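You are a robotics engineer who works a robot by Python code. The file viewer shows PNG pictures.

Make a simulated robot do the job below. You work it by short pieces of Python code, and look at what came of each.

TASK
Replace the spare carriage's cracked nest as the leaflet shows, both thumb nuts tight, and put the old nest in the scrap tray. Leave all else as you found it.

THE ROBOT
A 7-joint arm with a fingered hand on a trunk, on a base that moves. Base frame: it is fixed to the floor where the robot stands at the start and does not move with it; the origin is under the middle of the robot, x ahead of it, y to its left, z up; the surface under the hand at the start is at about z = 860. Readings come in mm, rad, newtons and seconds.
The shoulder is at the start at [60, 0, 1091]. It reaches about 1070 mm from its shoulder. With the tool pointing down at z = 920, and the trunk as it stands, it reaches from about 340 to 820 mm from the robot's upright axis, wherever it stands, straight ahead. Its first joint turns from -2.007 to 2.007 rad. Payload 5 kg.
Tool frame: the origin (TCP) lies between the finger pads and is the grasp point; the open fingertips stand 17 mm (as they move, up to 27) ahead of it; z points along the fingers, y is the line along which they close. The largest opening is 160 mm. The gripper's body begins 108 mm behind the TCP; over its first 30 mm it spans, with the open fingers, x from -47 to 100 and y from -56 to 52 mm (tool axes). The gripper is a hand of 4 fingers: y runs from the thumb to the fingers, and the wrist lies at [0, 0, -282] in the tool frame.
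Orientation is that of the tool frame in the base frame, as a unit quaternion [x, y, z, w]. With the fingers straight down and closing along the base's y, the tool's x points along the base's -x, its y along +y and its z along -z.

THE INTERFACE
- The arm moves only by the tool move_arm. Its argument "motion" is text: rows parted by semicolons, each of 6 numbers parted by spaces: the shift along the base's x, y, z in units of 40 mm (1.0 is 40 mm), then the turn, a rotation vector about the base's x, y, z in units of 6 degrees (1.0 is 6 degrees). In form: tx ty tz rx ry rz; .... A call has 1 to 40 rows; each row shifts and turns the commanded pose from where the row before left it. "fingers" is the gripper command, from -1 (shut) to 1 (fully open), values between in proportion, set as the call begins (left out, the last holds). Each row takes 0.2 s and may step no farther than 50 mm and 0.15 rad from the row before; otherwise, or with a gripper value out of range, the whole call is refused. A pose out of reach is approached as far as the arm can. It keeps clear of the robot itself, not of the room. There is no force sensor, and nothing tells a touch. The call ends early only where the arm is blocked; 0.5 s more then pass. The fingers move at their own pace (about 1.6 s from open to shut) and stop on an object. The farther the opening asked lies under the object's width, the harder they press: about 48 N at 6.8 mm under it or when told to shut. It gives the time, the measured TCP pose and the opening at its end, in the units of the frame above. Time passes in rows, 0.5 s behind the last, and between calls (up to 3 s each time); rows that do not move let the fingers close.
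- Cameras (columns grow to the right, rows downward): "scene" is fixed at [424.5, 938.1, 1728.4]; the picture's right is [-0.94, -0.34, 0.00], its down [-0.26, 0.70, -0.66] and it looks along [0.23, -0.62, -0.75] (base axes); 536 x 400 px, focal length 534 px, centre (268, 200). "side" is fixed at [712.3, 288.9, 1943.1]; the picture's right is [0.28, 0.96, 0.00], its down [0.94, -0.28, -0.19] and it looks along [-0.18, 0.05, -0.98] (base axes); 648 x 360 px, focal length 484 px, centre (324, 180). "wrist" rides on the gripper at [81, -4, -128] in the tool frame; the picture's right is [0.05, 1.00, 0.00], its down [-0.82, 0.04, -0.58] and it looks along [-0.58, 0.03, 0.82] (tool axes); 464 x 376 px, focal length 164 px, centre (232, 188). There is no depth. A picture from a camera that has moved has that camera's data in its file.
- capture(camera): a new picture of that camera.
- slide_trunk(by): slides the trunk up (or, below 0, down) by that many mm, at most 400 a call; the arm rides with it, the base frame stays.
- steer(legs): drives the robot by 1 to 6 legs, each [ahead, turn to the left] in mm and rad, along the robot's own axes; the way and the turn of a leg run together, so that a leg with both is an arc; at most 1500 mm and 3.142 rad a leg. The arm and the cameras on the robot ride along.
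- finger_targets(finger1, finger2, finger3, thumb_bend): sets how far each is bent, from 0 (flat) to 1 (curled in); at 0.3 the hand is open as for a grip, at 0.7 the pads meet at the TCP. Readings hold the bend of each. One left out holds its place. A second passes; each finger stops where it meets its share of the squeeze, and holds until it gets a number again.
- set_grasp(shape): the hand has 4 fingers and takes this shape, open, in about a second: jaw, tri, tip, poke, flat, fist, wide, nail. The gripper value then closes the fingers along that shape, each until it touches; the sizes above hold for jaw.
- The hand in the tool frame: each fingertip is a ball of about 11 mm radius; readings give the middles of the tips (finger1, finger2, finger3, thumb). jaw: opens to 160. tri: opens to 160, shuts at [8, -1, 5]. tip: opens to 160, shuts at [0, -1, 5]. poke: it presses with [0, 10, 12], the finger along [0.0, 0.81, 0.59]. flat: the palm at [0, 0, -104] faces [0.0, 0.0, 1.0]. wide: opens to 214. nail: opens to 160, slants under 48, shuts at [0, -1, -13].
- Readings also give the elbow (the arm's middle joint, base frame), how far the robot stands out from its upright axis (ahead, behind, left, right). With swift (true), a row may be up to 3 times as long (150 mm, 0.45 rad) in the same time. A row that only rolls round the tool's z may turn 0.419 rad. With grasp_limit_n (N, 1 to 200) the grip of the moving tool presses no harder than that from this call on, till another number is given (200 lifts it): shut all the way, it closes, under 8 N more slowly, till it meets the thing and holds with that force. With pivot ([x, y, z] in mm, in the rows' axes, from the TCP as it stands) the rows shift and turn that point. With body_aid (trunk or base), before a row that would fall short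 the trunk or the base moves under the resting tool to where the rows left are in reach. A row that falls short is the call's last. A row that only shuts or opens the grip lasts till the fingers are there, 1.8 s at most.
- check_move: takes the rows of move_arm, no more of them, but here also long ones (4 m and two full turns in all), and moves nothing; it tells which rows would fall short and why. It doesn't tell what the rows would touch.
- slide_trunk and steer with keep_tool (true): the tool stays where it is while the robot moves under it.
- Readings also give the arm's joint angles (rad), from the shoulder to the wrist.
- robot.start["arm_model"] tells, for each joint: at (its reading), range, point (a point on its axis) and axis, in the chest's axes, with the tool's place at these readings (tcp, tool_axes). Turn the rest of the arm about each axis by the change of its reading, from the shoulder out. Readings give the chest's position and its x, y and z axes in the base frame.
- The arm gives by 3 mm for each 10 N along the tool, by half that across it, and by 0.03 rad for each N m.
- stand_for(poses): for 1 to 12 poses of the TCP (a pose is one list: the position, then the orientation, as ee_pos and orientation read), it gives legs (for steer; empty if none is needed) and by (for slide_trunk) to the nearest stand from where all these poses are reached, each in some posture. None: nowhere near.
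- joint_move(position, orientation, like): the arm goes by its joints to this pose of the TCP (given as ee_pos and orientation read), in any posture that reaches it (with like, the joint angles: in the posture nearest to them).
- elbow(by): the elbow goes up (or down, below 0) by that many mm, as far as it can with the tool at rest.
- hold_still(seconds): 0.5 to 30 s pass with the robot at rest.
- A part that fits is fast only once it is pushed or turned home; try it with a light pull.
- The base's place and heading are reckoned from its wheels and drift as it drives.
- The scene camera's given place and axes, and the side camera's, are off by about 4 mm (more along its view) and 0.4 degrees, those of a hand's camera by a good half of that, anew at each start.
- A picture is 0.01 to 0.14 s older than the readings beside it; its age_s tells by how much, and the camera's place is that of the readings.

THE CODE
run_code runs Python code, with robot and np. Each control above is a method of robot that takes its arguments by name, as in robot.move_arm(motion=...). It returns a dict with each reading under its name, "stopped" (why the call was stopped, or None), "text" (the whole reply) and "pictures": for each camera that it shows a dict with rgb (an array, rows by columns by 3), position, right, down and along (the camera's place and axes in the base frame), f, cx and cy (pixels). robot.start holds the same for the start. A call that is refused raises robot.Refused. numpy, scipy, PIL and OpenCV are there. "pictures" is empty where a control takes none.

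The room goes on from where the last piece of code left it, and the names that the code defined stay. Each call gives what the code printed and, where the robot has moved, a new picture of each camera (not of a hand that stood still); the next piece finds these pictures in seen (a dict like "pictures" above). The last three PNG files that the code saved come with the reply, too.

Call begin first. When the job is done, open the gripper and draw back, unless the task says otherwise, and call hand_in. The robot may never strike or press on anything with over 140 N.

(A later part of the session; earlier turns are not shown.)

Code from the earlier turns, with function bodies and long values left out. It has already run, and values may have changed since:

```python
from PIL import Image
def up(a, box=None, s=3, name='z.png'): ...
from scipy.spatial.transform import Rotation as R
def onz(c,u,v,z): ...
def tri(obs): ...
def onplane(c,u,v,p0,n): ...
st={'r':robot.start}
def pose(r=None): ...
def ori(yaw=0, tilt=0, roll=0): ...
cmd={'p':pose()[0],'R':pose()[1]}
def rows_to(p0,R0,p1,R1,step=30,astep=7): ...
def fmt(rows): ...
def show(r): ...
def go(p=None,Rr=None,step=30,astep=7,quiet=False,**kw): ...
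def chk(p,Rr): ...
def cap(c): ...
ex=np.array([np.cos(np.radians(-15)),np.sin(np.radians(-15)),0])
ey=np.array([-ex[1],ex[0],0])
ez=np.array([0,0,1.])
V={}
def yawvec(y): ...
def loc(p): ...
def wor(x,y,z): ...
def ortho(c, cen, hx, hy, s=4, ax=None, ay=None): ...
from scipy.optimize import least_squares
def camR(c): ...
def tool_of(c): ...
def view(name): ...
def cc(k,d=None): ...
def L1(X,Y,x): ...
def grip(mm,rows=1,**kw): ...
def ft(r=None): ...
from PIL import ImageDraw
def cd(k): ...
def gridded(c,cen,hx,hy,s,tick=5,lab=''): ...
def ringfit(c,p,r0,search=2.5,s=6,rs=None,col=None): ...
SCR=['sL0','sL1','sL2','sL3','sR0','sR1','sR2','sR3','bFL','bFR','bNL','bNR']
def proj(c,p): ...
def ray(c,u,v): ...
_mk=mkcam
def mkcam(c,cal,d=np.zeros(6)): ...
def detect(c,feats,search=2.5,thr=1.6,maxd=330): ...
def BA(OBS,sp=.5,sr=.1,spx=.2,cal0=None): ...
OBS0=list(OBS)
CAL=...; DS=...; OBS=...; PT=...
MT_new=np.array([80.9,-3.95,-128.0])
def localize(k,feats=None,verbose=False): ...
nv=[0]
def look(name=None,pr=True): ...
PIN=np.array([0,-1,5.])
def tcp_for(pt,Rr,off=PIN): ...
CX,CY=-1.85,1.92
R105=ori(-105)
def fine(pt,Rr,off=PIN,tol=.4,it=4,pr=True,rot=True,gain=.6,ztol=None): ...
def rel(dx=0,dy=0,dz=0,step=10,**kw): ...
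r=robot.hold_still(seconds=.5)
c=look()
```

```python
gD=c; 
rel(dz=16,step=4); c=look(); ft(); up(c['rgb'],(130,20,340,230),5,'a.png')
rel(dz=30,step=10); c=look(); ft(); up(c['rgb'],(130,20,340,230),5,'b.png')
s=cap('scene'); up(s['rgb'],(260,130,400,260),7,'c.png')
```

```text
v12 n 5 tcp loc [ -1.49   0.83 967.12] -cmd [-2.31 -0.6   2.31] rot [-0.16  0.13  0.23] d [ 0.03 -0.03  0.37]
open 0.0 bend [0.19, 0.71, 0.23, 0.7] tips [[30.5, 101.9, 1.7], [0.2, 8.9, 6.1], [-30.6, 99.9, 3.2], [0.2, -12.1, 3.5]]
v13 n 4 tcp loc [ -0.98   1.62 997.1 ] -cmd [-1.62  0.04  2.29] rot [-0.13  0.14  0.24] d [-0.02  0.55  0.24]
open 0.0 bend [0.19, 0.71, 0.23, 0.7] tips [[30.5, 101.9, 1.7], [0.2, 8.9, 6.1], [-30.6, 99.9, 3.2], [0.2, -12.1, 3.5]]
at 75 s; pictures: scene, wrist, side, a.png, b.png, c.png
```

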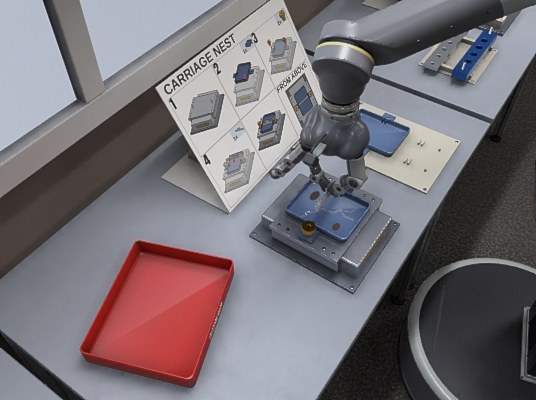

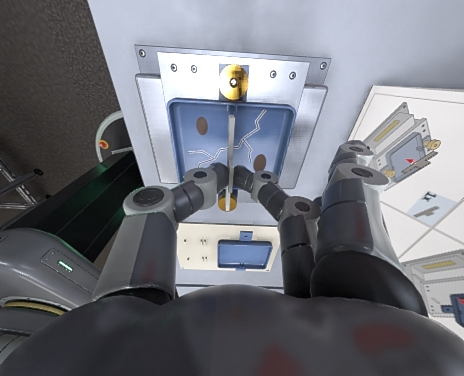

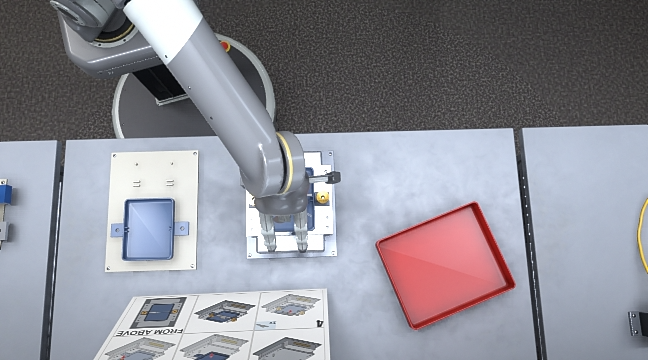

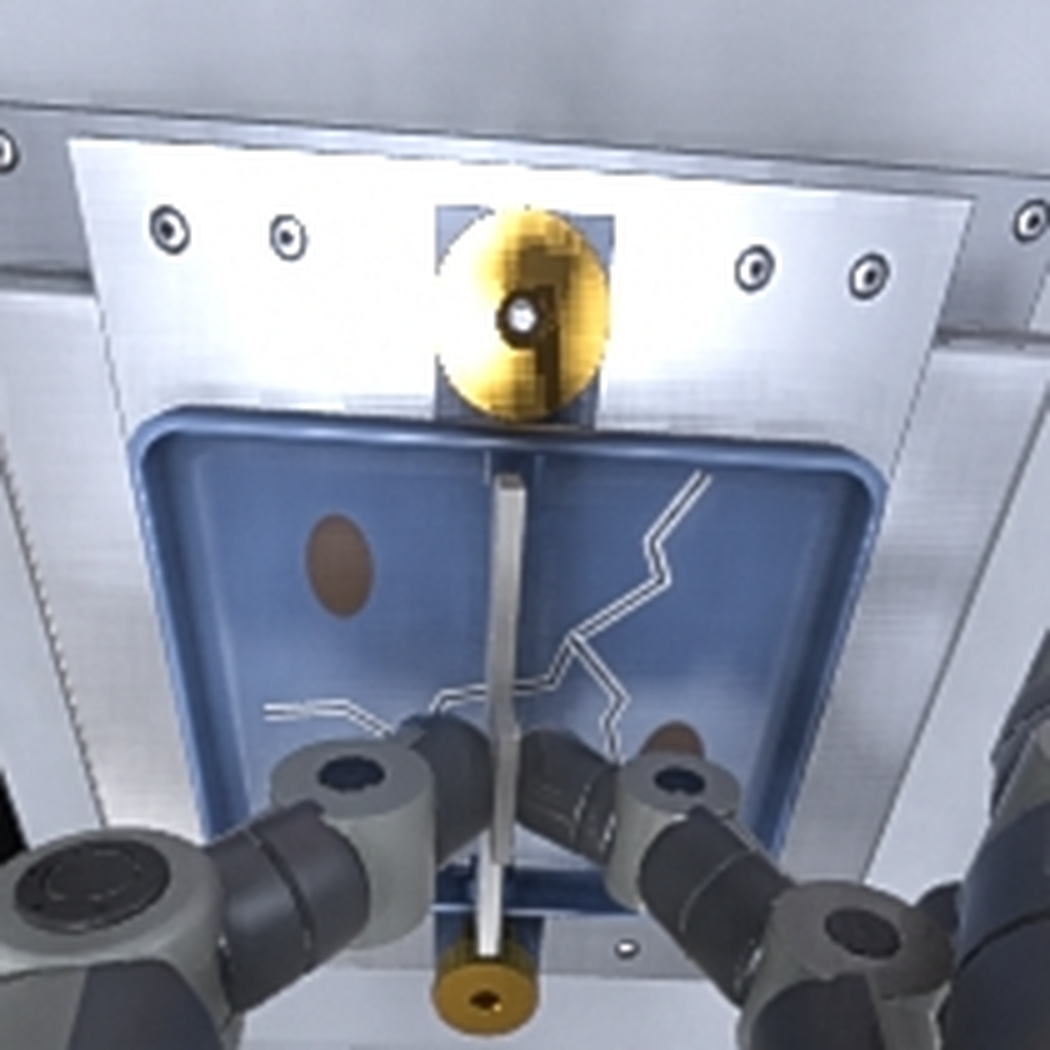

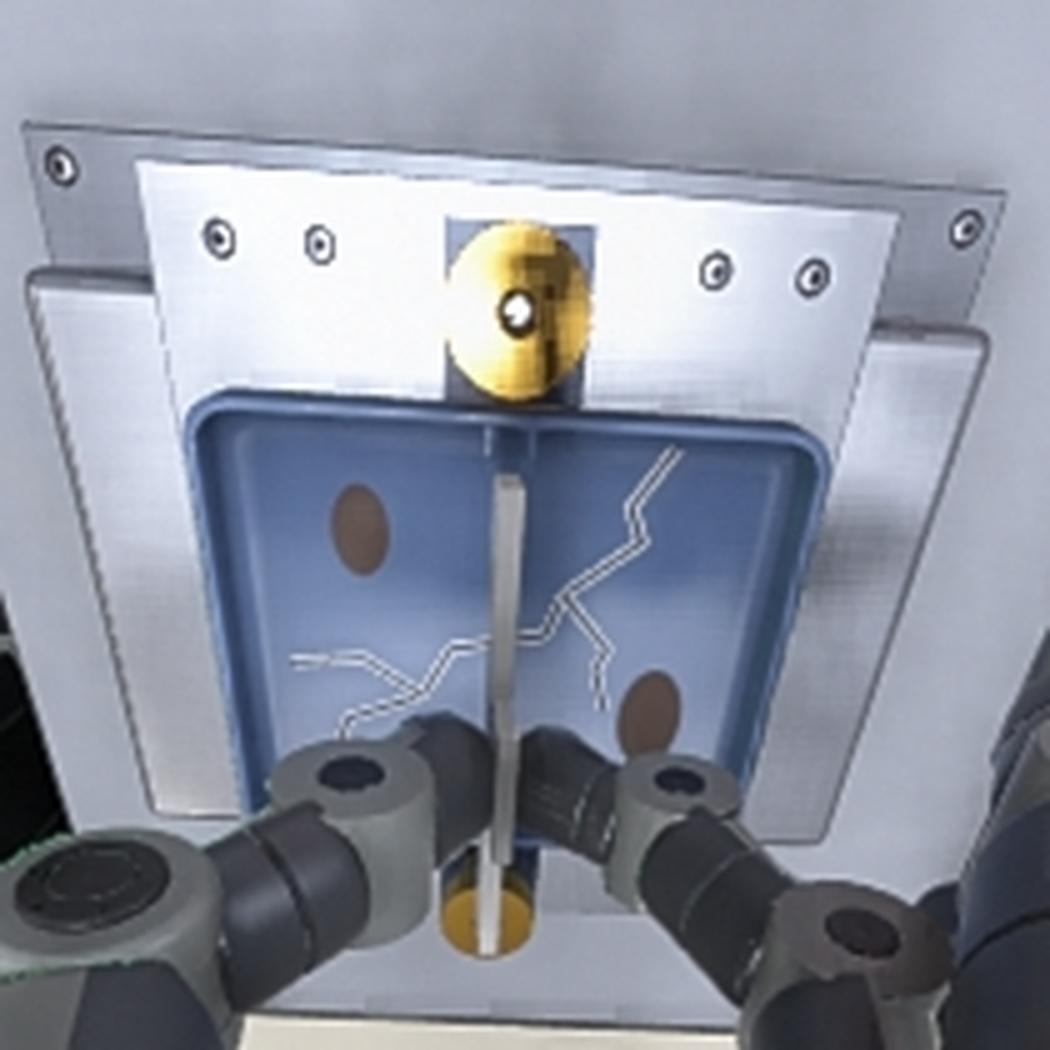

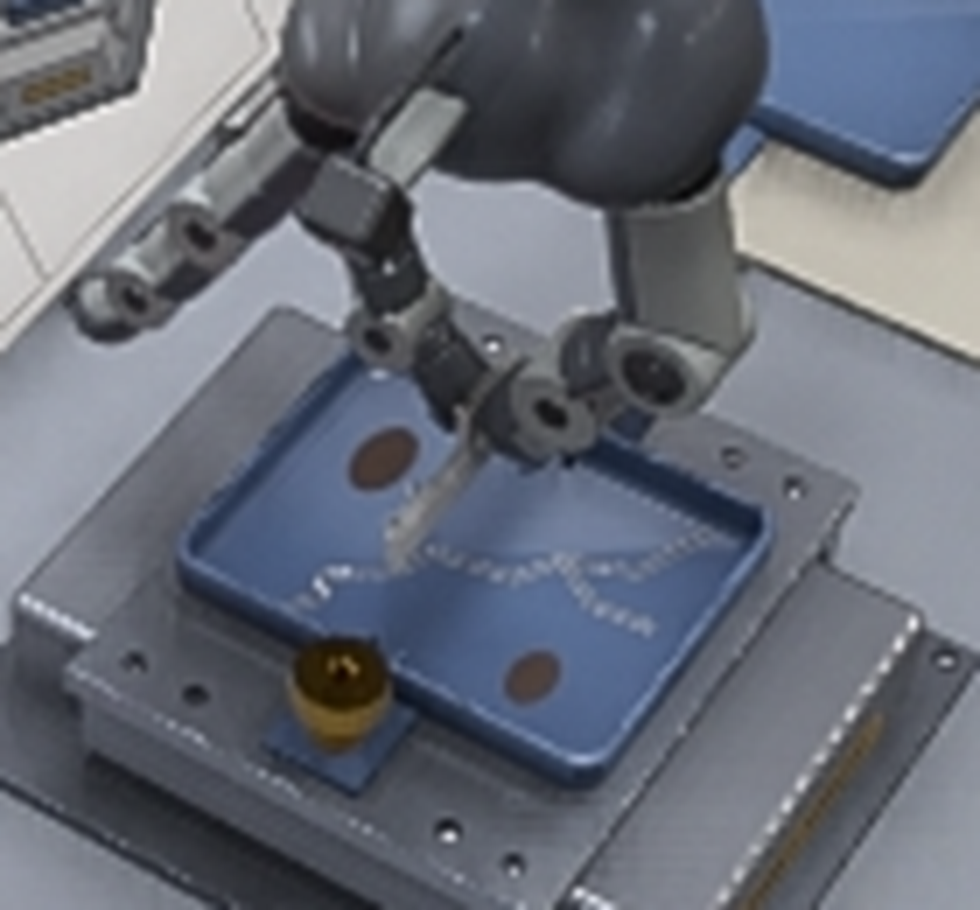

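```python
def intool(c,u,v,tz):
    o,d=ray(c,u,v); Ri=c['tR'].inv(); o=Ri.apply(o-c['tp']); d=Ri.apply(d); return o+d*(tz-o[2])/d[2]
def tortho(c,cen,hx,hy,s):
    # flatten onto a plane of the tool frame; rows: tool +x up, columns: tool +y to the right
    M=c['tR'].as_matrix()
    return ortho(c,c['tp']+c['tR'].apply(cen),hx,hy,s,ax=M[:,0],ay=-M[:,1])
def tgrid(c,cen,hx,hy,s,lab=''):
    im=Image.fromarray(tortho(c,cen,hx,hy,s)); d=ImageDraw.Draw(im)
    for x in np.arange(np.ceil((cen[0]-hx)/5)*5,cen[0]+hx,5):
        Y=(cen[0]+hx-x)*s; d.line([(0,Y),(8,Y)],fill=(255,0,0)); d.text((10,Y-5),'%d'%x,fill=(255,0,0))
    for y in np.arange(np.ceil((cen[1]-hy)/5)*5,cen[1]+hy,5):
        X=(y-cen[1]+hy)*s; d.line([(X,0),(X,8)],fill=(255,0,0)); d.line([(X,im.height-8),(X,im.height)],fill=(255,0,0)); d.text((X-6,10),'%d'%y,fill=(255,0,0))
    d.text((im.width-50,im.height-24),lab,fill=(0,255,0)); return np.array(im)
Image.fromarray(np.hstack([tgrid(cd(k),[0,0,z],62,12,9,k+' %d'%z) for k,z in [('v11',12.4),('v13',12.4),('v11',24.4),('v13',24.4),('v11',-1.9),('v13',-1.9)]])).save('a.png')
ims=[gridded(cd(k),wor(-80,-307.5,871),35,55,6,lab=k) for k in ['b5','b2','b3','b1']]
Image.fromarray(np.vstack([np.hstack(ims[:2]),np.hstack(ims[2:])])).save('b.png')
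```

```text
at 75 s; pictures: a.png, b.png
```

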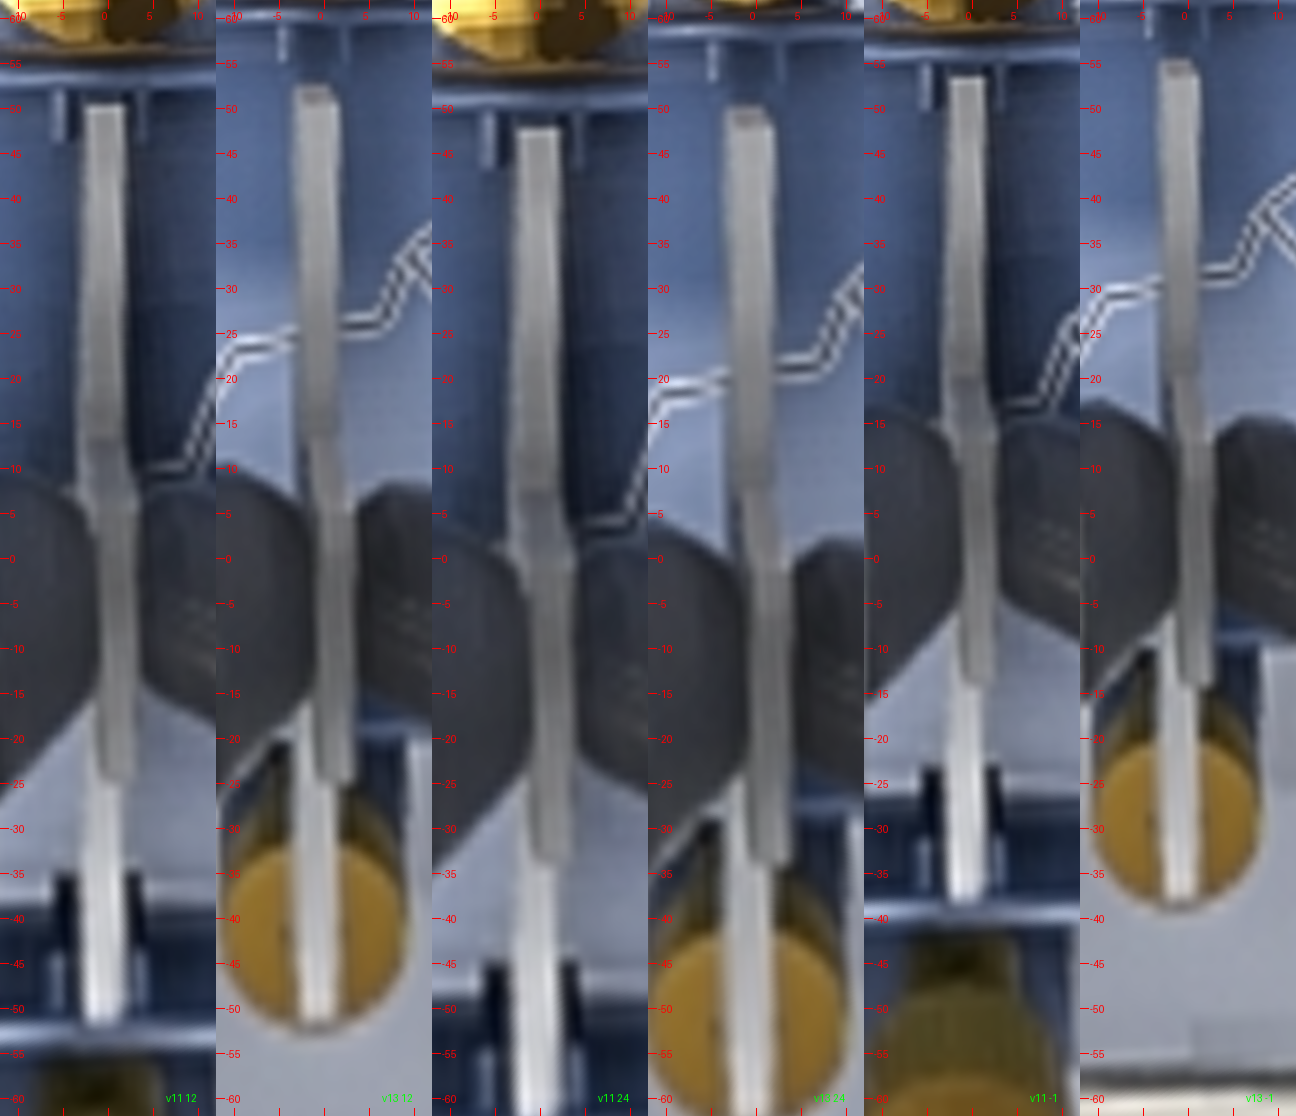

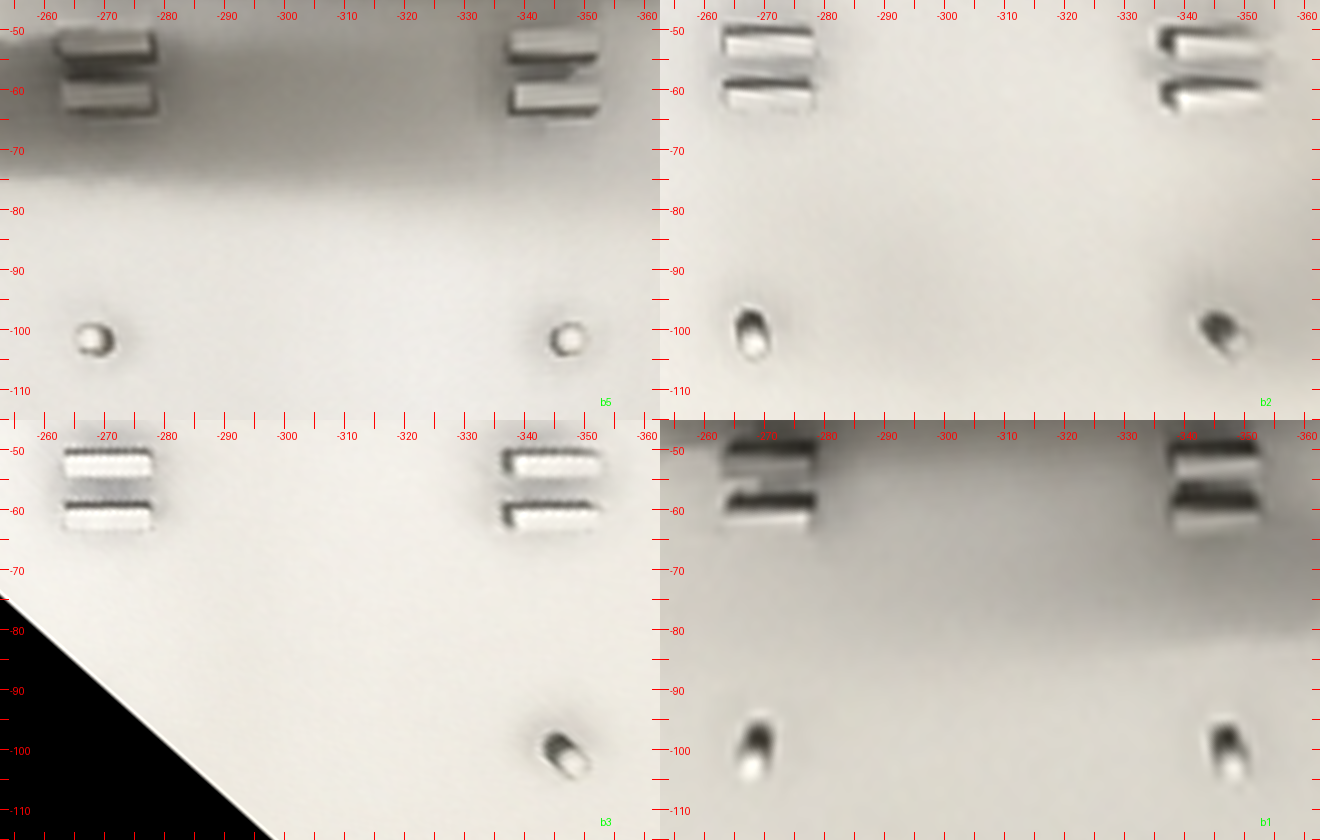

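```python
DOFF=np.array([0,-1.6,24.4]); RD=ori(-105,0,-4.5)
bias=np.array([1.6,0,-1.0])
go(tcp_for(wor(-56.7,-307.8,985),RD,DOFF),RD,step=25)
go(tcp_for(wor(-56.7,-307.8,890),RD,DOFF)+bias,RD,step=20)
c=fine(wor(-56.7,-307.8,878),RD,DOFF); ft()
up(c['rgb'],(150,60,320,230),6,'a.png')
print(DS[c['name']],[ (o[0],o[3]) for o in detect(c,SCR)])
Image.fromarray(np.hstack([tgrid(c,[0,0,z],62,14,9,' %d'%z) for z in [-1.9,12.4,24.4,31.4]])).save('b.png')
```

```text
t 77.9 pos [ 413.2  -23.2 1010.3] err [0.34 0.35 0.85] rot err [ 0.1  -0.09 -0.2 ] open 0.7 stopped None
t 79.4 pos [413.5 -25.2 914. ] err [-0.96 -1.65  0.55] rot err [ 0.12  0.07 -0.2 ] open 0.7 stopped None
  v14 err(ex,ey,z) [ -1.36   1.16 -11.34] rot [-0.16 -0.07  0.19]
  v15 err(ex,ey,z) [-0.22 -0.03 -4.33] rot [-0.06 -0.03  0.23]
  v16 err(ex,ey,z) [ 0.47  0.28 -1.44] rot [-0.1  -0.    0.16]
  v17 err(ex,ey,z) [-0.67 -0.36 -1.27] rot [-0.16 -0.04  0.17]
  v18 err(ex,ey,z) [ 0.03  0.01 -0.38] rot [-0.05 -0.    0.19]
open 0.7 bend [0.19, 0.71, 0.23, 0.7] tips [[30.5, 101.9, 1.7], [0.2, 8.9, 6.1], [-30.6, 99.9, 3.2], [-0.7, -11.0, 2.8]]
[ 0.69 -0.15 -0.19 -0.   -0.   -0.11] [('bFL', array([-0.02,  0.04,  0.  ])), ('bNL', array([-0.01, -0.03,  0.  ]))]
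at 82 s; pictures: scene, wrist, side, a.png, b.png
```

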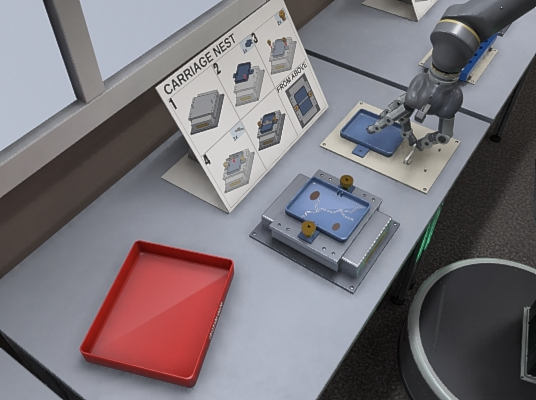

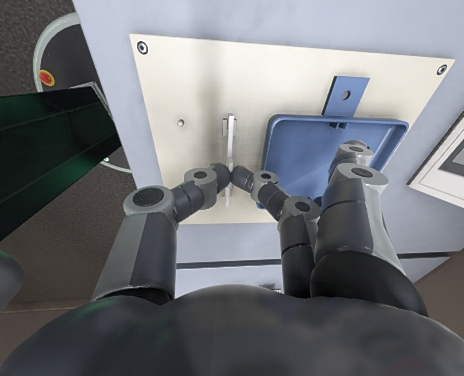

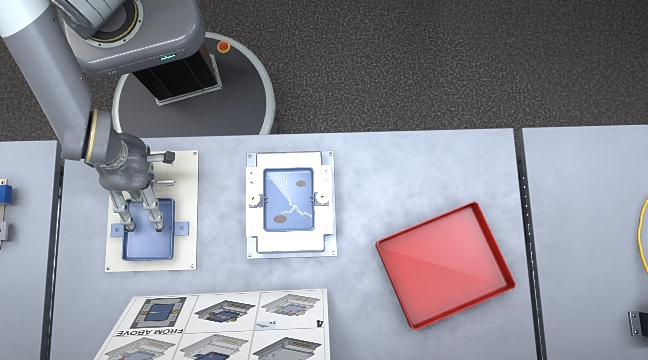

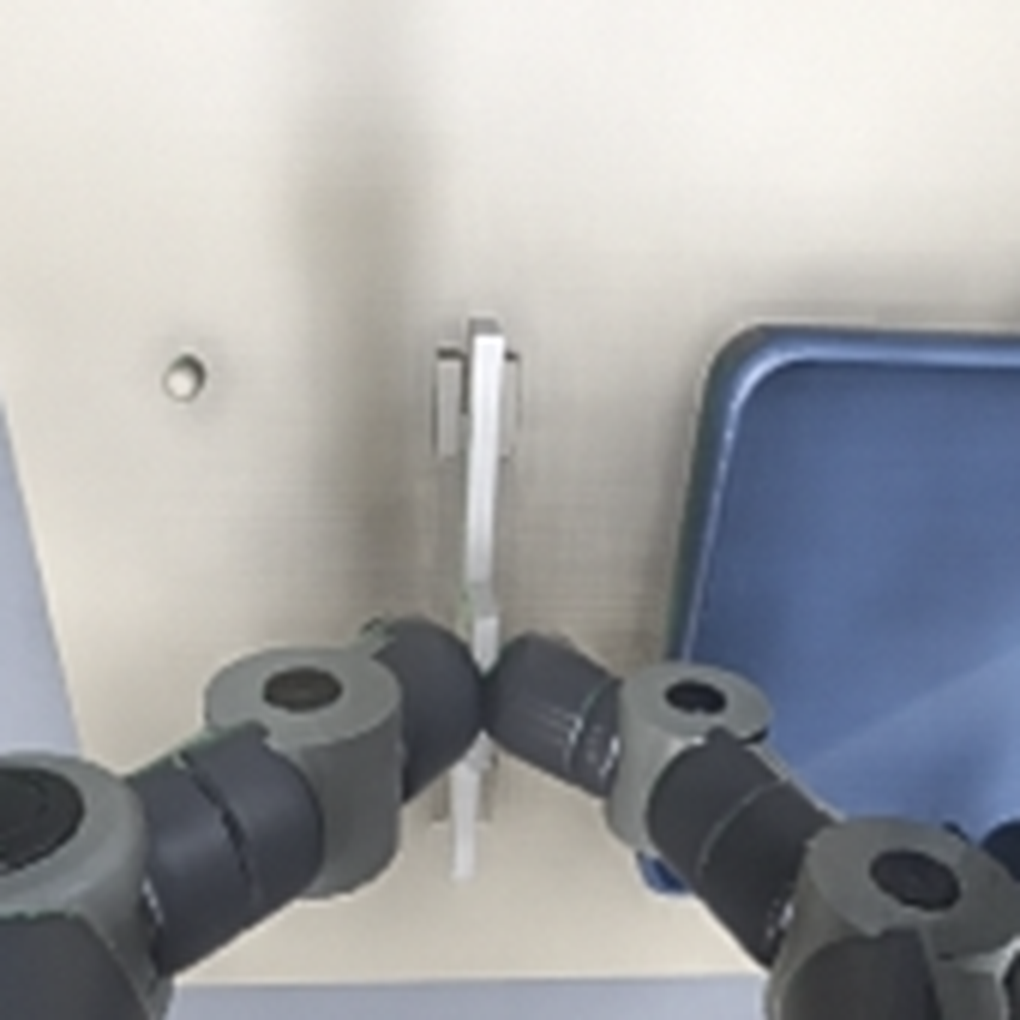

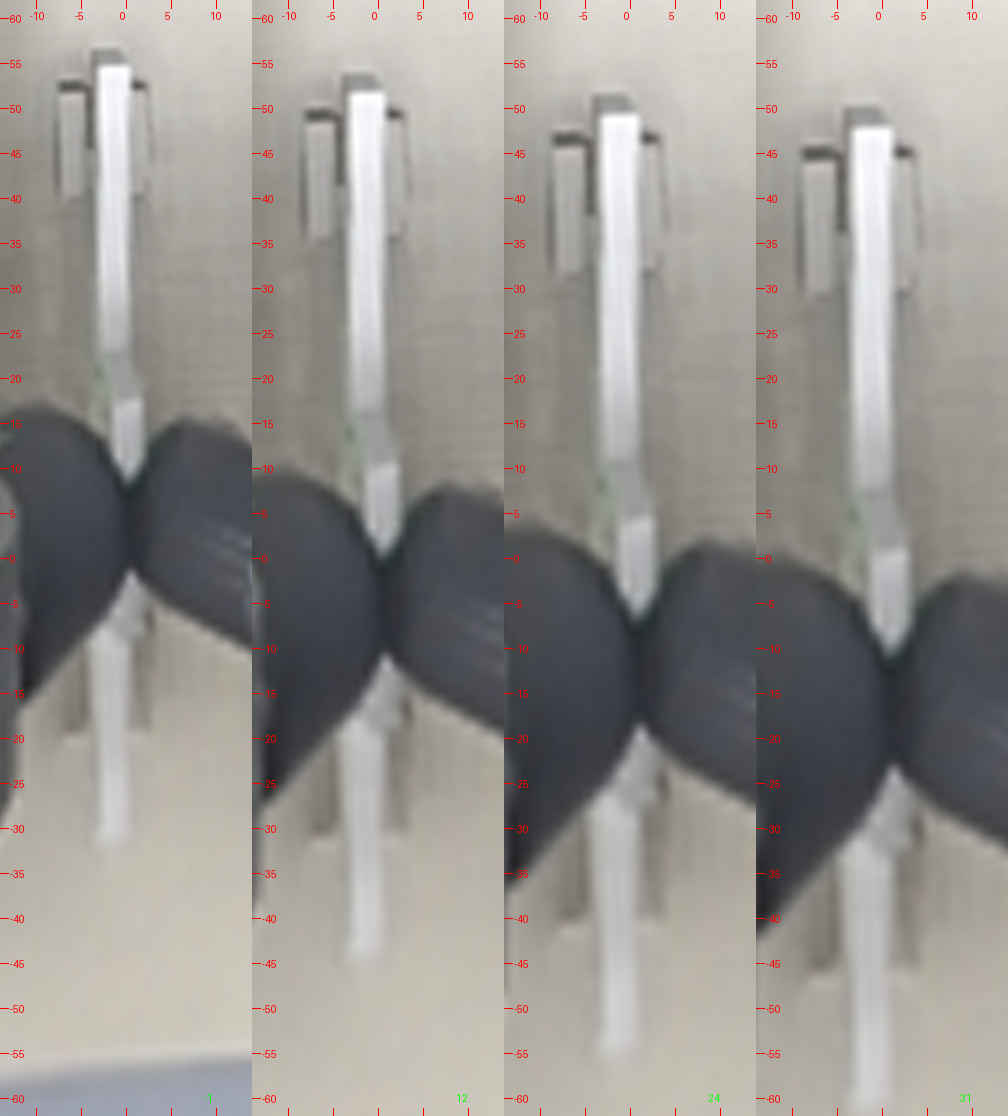

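```python
rel(dz=-5,step=2.5); c=look(); ft()
up(c['rgb'],(150,60,320,230),6,'a.png')
Image.fromarray(np.hstack([tgrid(c,[0,0,z],62,14,9,' %d'%z) for z in [5,19.4,26,31.4]])).save('b.png')
s=cap('scene'); up(s['rgb'],(360,100,470,200),9,'c.png')
```

```text
v19 n 2 tcp loc [ -57.45 -307.96  898.6 ] -cmd [-1.18 -0.93  1.18] rot [ 0.12  0.08 -0.23] d [-0.32 -0.63  0.26]
open 0.7 bend [0.19, 0.71, 0.23, 0.7] tips [[30.5, 101.9, 1.7], [0.2, 8.9, 6.1], [-30.6, 99.9, 3.2], [-0.7, -11.0, 2.8]]
at 82 s; pictures: scene, wrist, side, a.png, b.png, c.png
```

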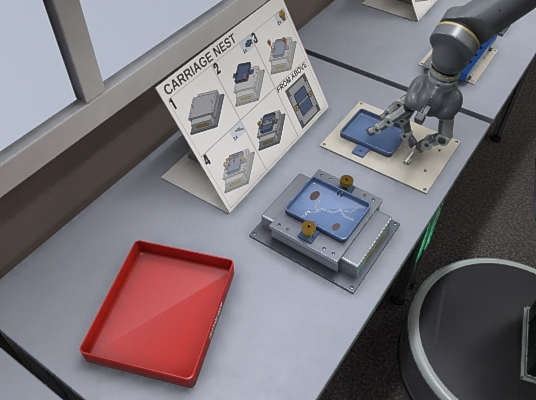

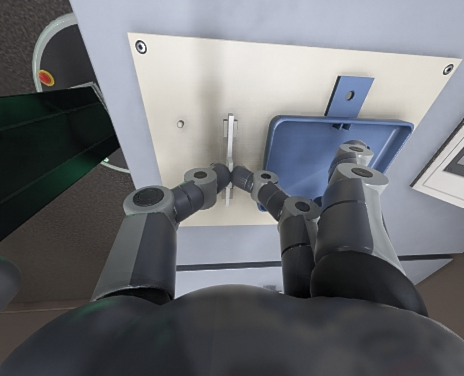

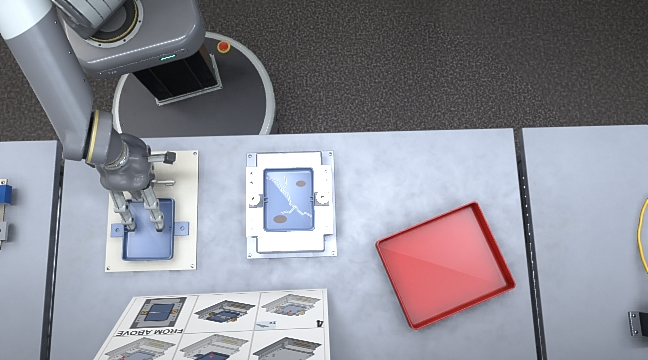

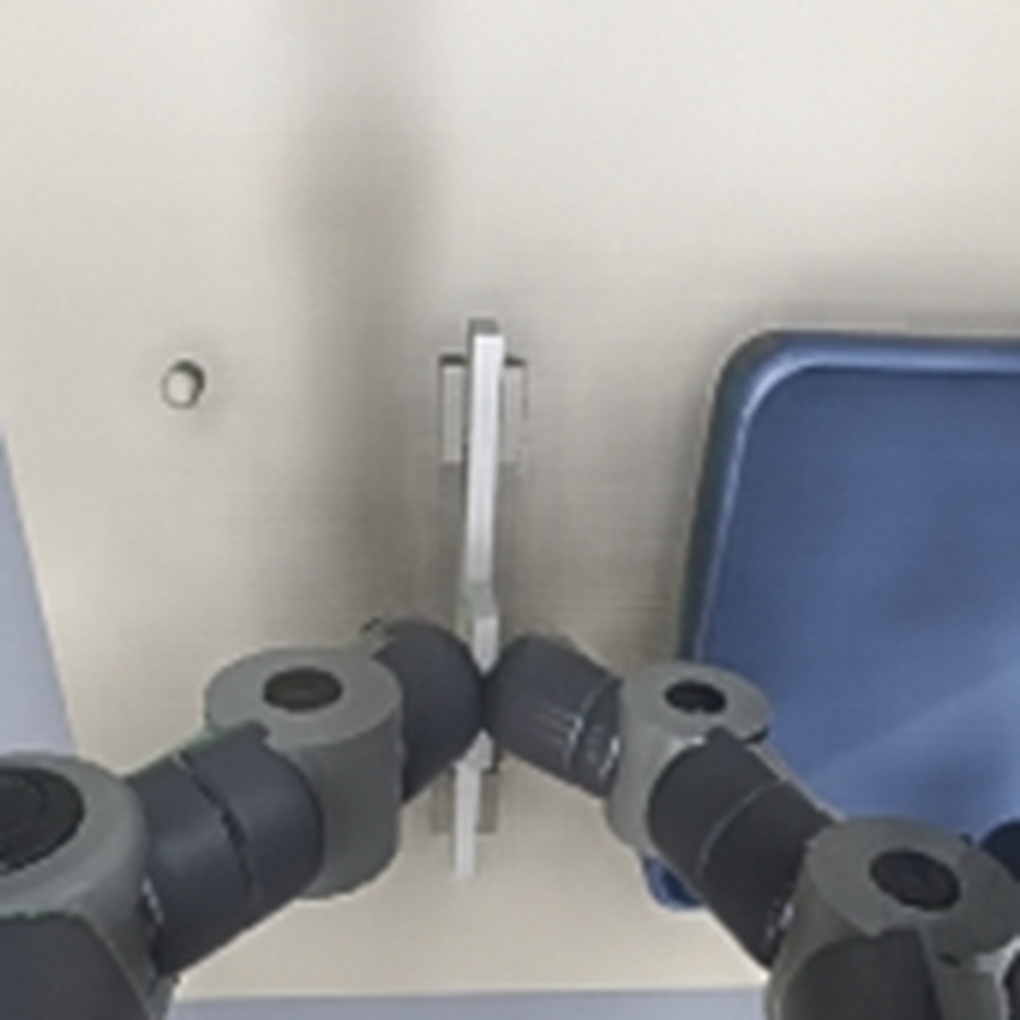

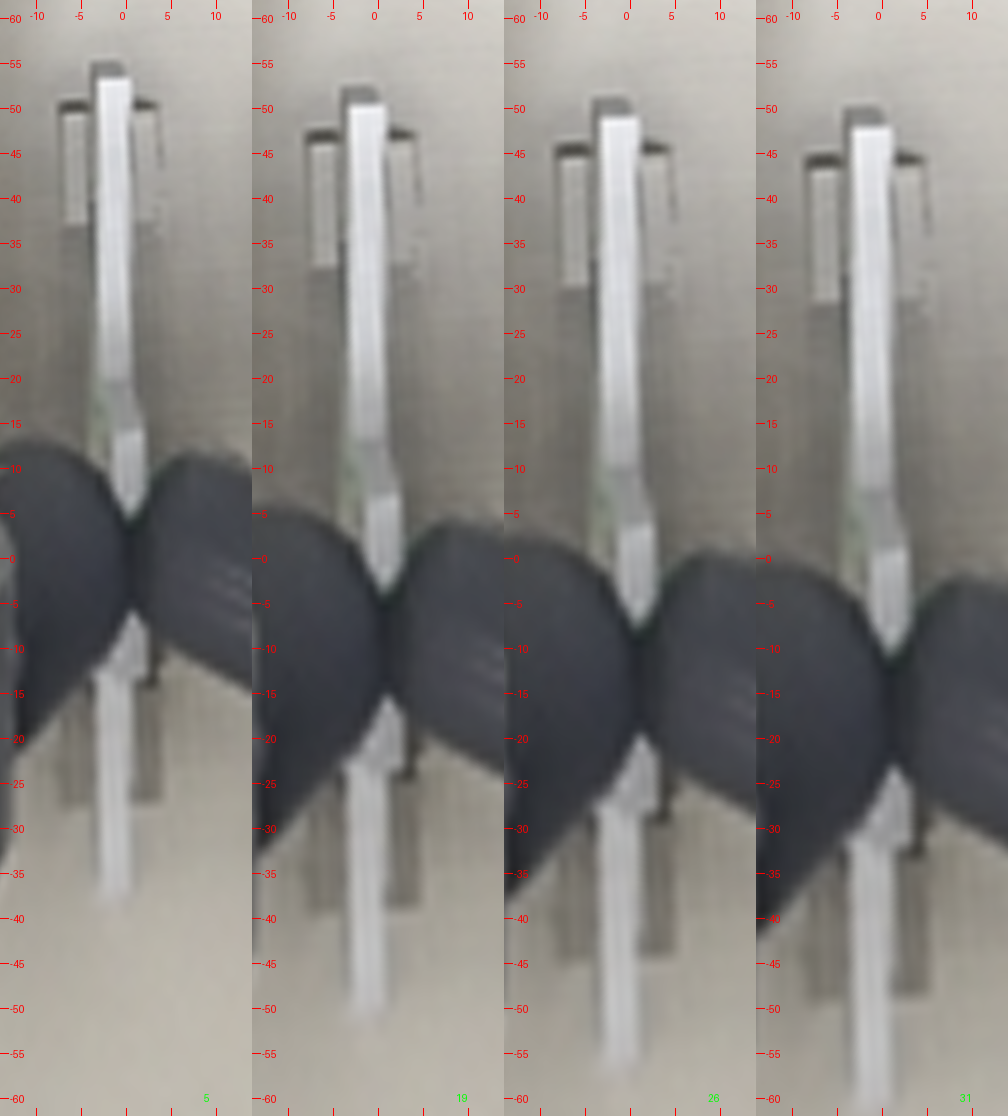

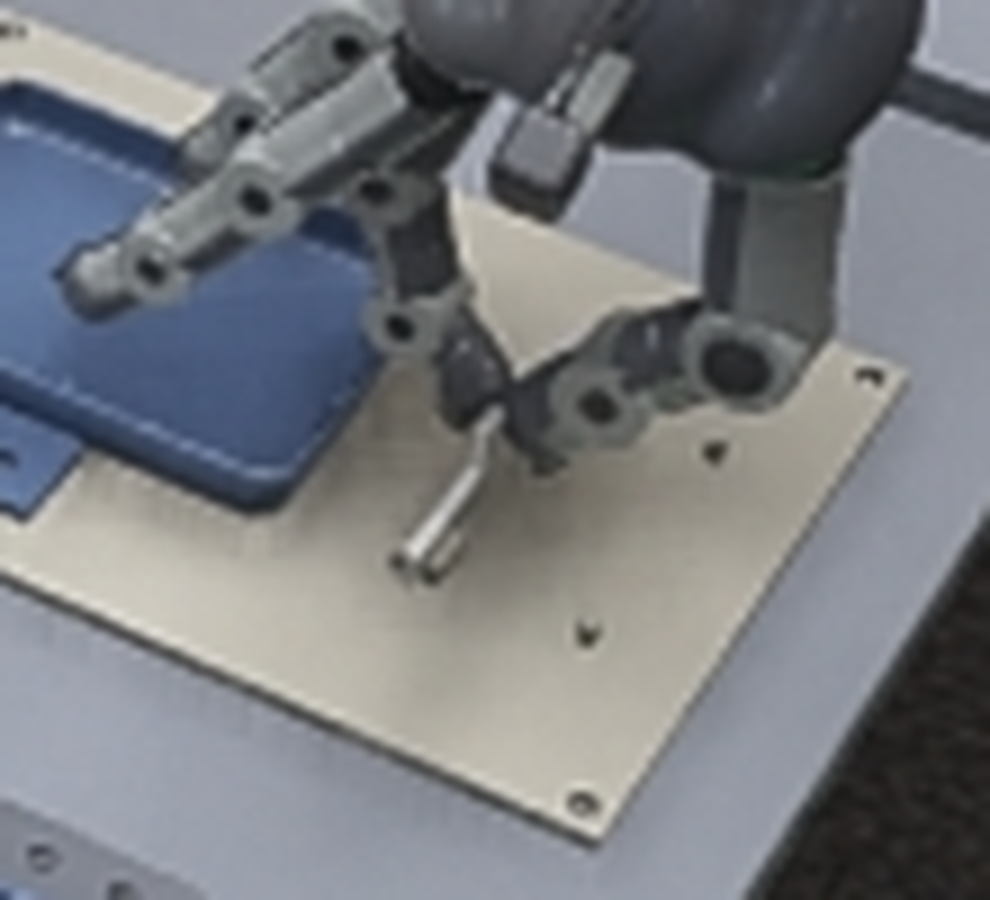

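```python
rel(dz=-1.5,step=1.5); c=look()
grip(20); ft(); rel(dz=25,step=10); c2=look()
Image.fromarray(np.hstack([tgrid(cd(k),[0,0,12.4],62,12,7,k) for k in ['v12','v13','v14','v15','v16','v17','v18',c['name']]])).save('b.png')
up(c2['rgb'],(150,60,320,230),6,'a.png')
```

```text
v20 n 2 tcp loc [ -57.47 -307.82  896.86] -cmd [-1.17 -0.79  0.94] rot [ 0.13  0.04 -0.2 ] d [ 0.32 -0.61  0.15]
open 20.8 bend [0.03, 0.65, 0.06, 0.64] tips [[29.9, 121.8, -12.1], [0.1, 20.0, 5.5], [-29.8, 119.3, -9.6], [-0.4, -23.0, 4.9]]
v21 n 2 tcp loc [ -58.08 -308.6   922.19] -cmd [-1.96 -1.38  1.27] rot [ 0.07 -0.12 -0.17] d [-0.21 -1.5  -1.16]
at 85 s; pictures: scene, wrist, side, b.png, a.png
```

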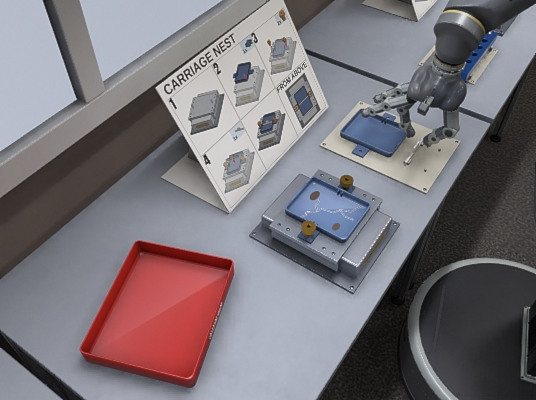

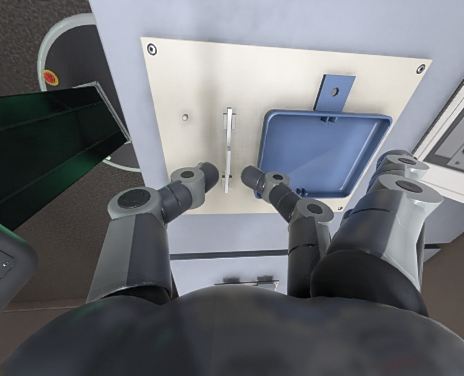

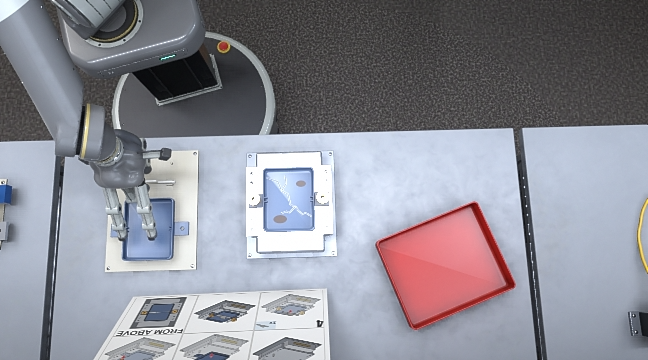

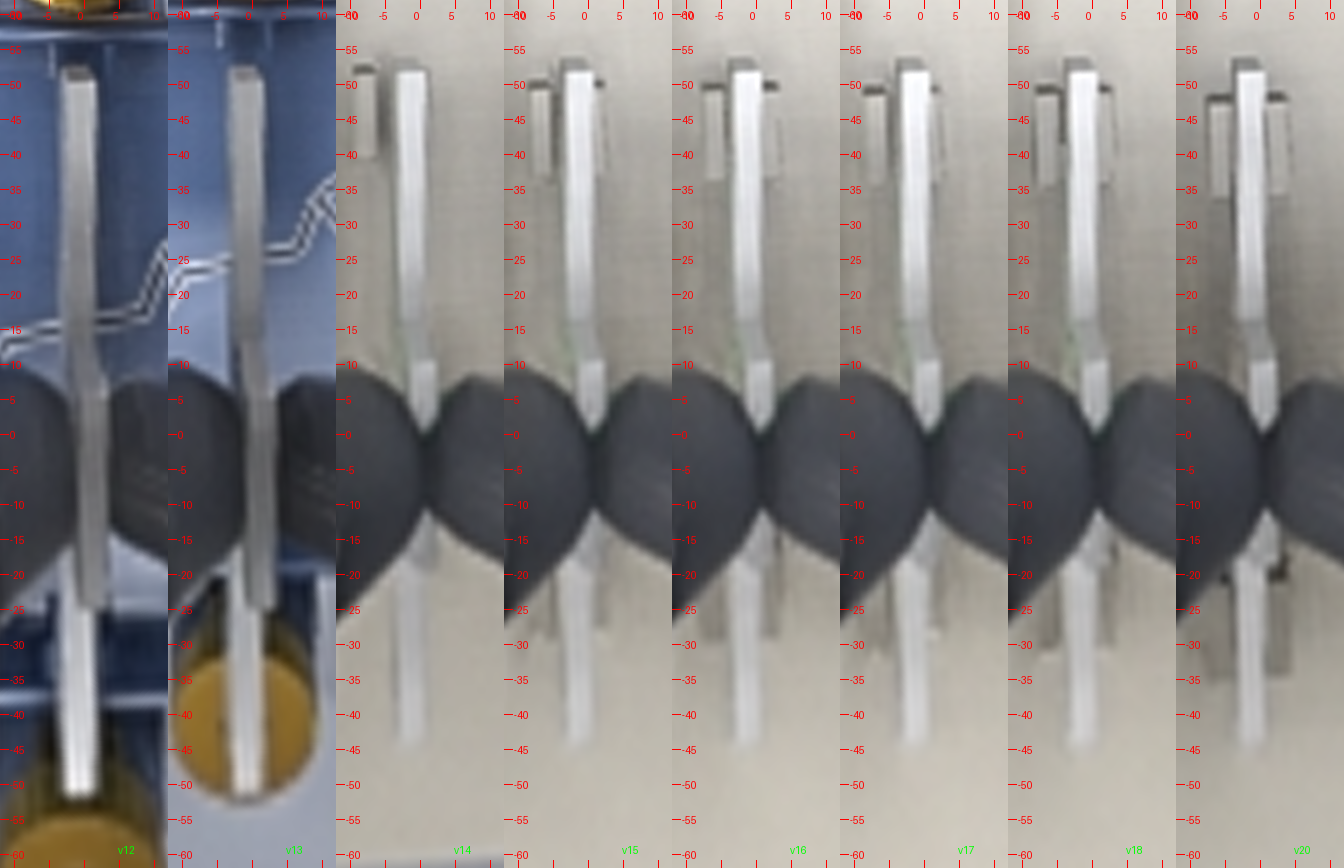

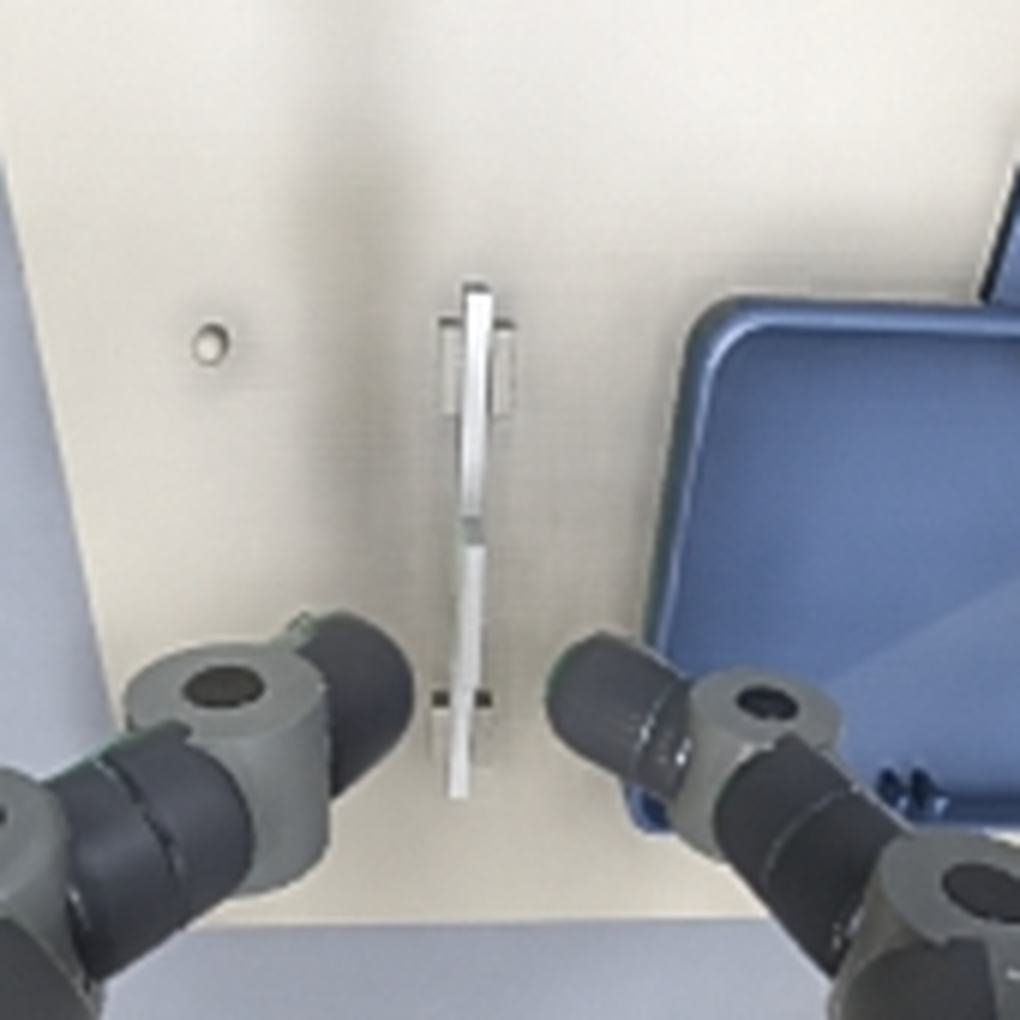

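```python
NL=np.array([CX,CY+72]); NR=np.array([CX,CY-72])
def setpose(pt,yaw,step=20,astep=7.5,off=PIN,roll=0,**kw):
    Rr=ori(yaw,0,roll); return go(tcp_for(pt,Rr,off)+st['bias'],Rr,step=step,astep=astep,quiet=True,**kw)
st['bias']=np.array([1.5,.3,-.8])
rel(dz=80,step=25); grip(42)
setpose(wor(*NL,1000),-127,step=30)
setpose(wor(*NL,965),-127)
print(st['r']['joint angles'])
for a in (200,-130):
    print(robot.check_move(motion=fmt([[0,0,0,0,0,np.sign(a)*10/6]]*(abs(a)//10)))['text'])
c=fine(wor(*NL,965),ori(-127),it=2)
up(c['rgb'],(150,60,320,230),6,'a.png')
```

```text
[-0.855, 0.585, -0.393, 1.499, -0.129, 1.306, 0.689]
every row is in reach
fingertips at the last pose, as now bent (base frame): [[437.0, 338.0, 986.0], [536.0, 339.0, 964.0], [455.0, 395.0, 986.0], [598.0, 320.0, 966.0]]
every row is in reach
fingertips at the last pose, as now bent (base frame): [[451.0, 272.0, 986.0], [535.0, 323.0, 964.0], [437.0, 331.0, 986.0], [599.0, 338.0, 966.0]]
  v22 err(ex,ey,z) [ 0.9  -0.01  0.11] rot [ 0.08 -0.1  -0.48]
  v23 err(ex,ey,z) [-0.1   0.32 -1.15] rot [ 0.13 -0.17  0.08]
  v24 err(ex,ey,z) [-0.21 -0.49  0.5 ] rot [ 0.22 -0.17  0.09]
at 93 s; pictures: scene, wrist, side, a.png
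```

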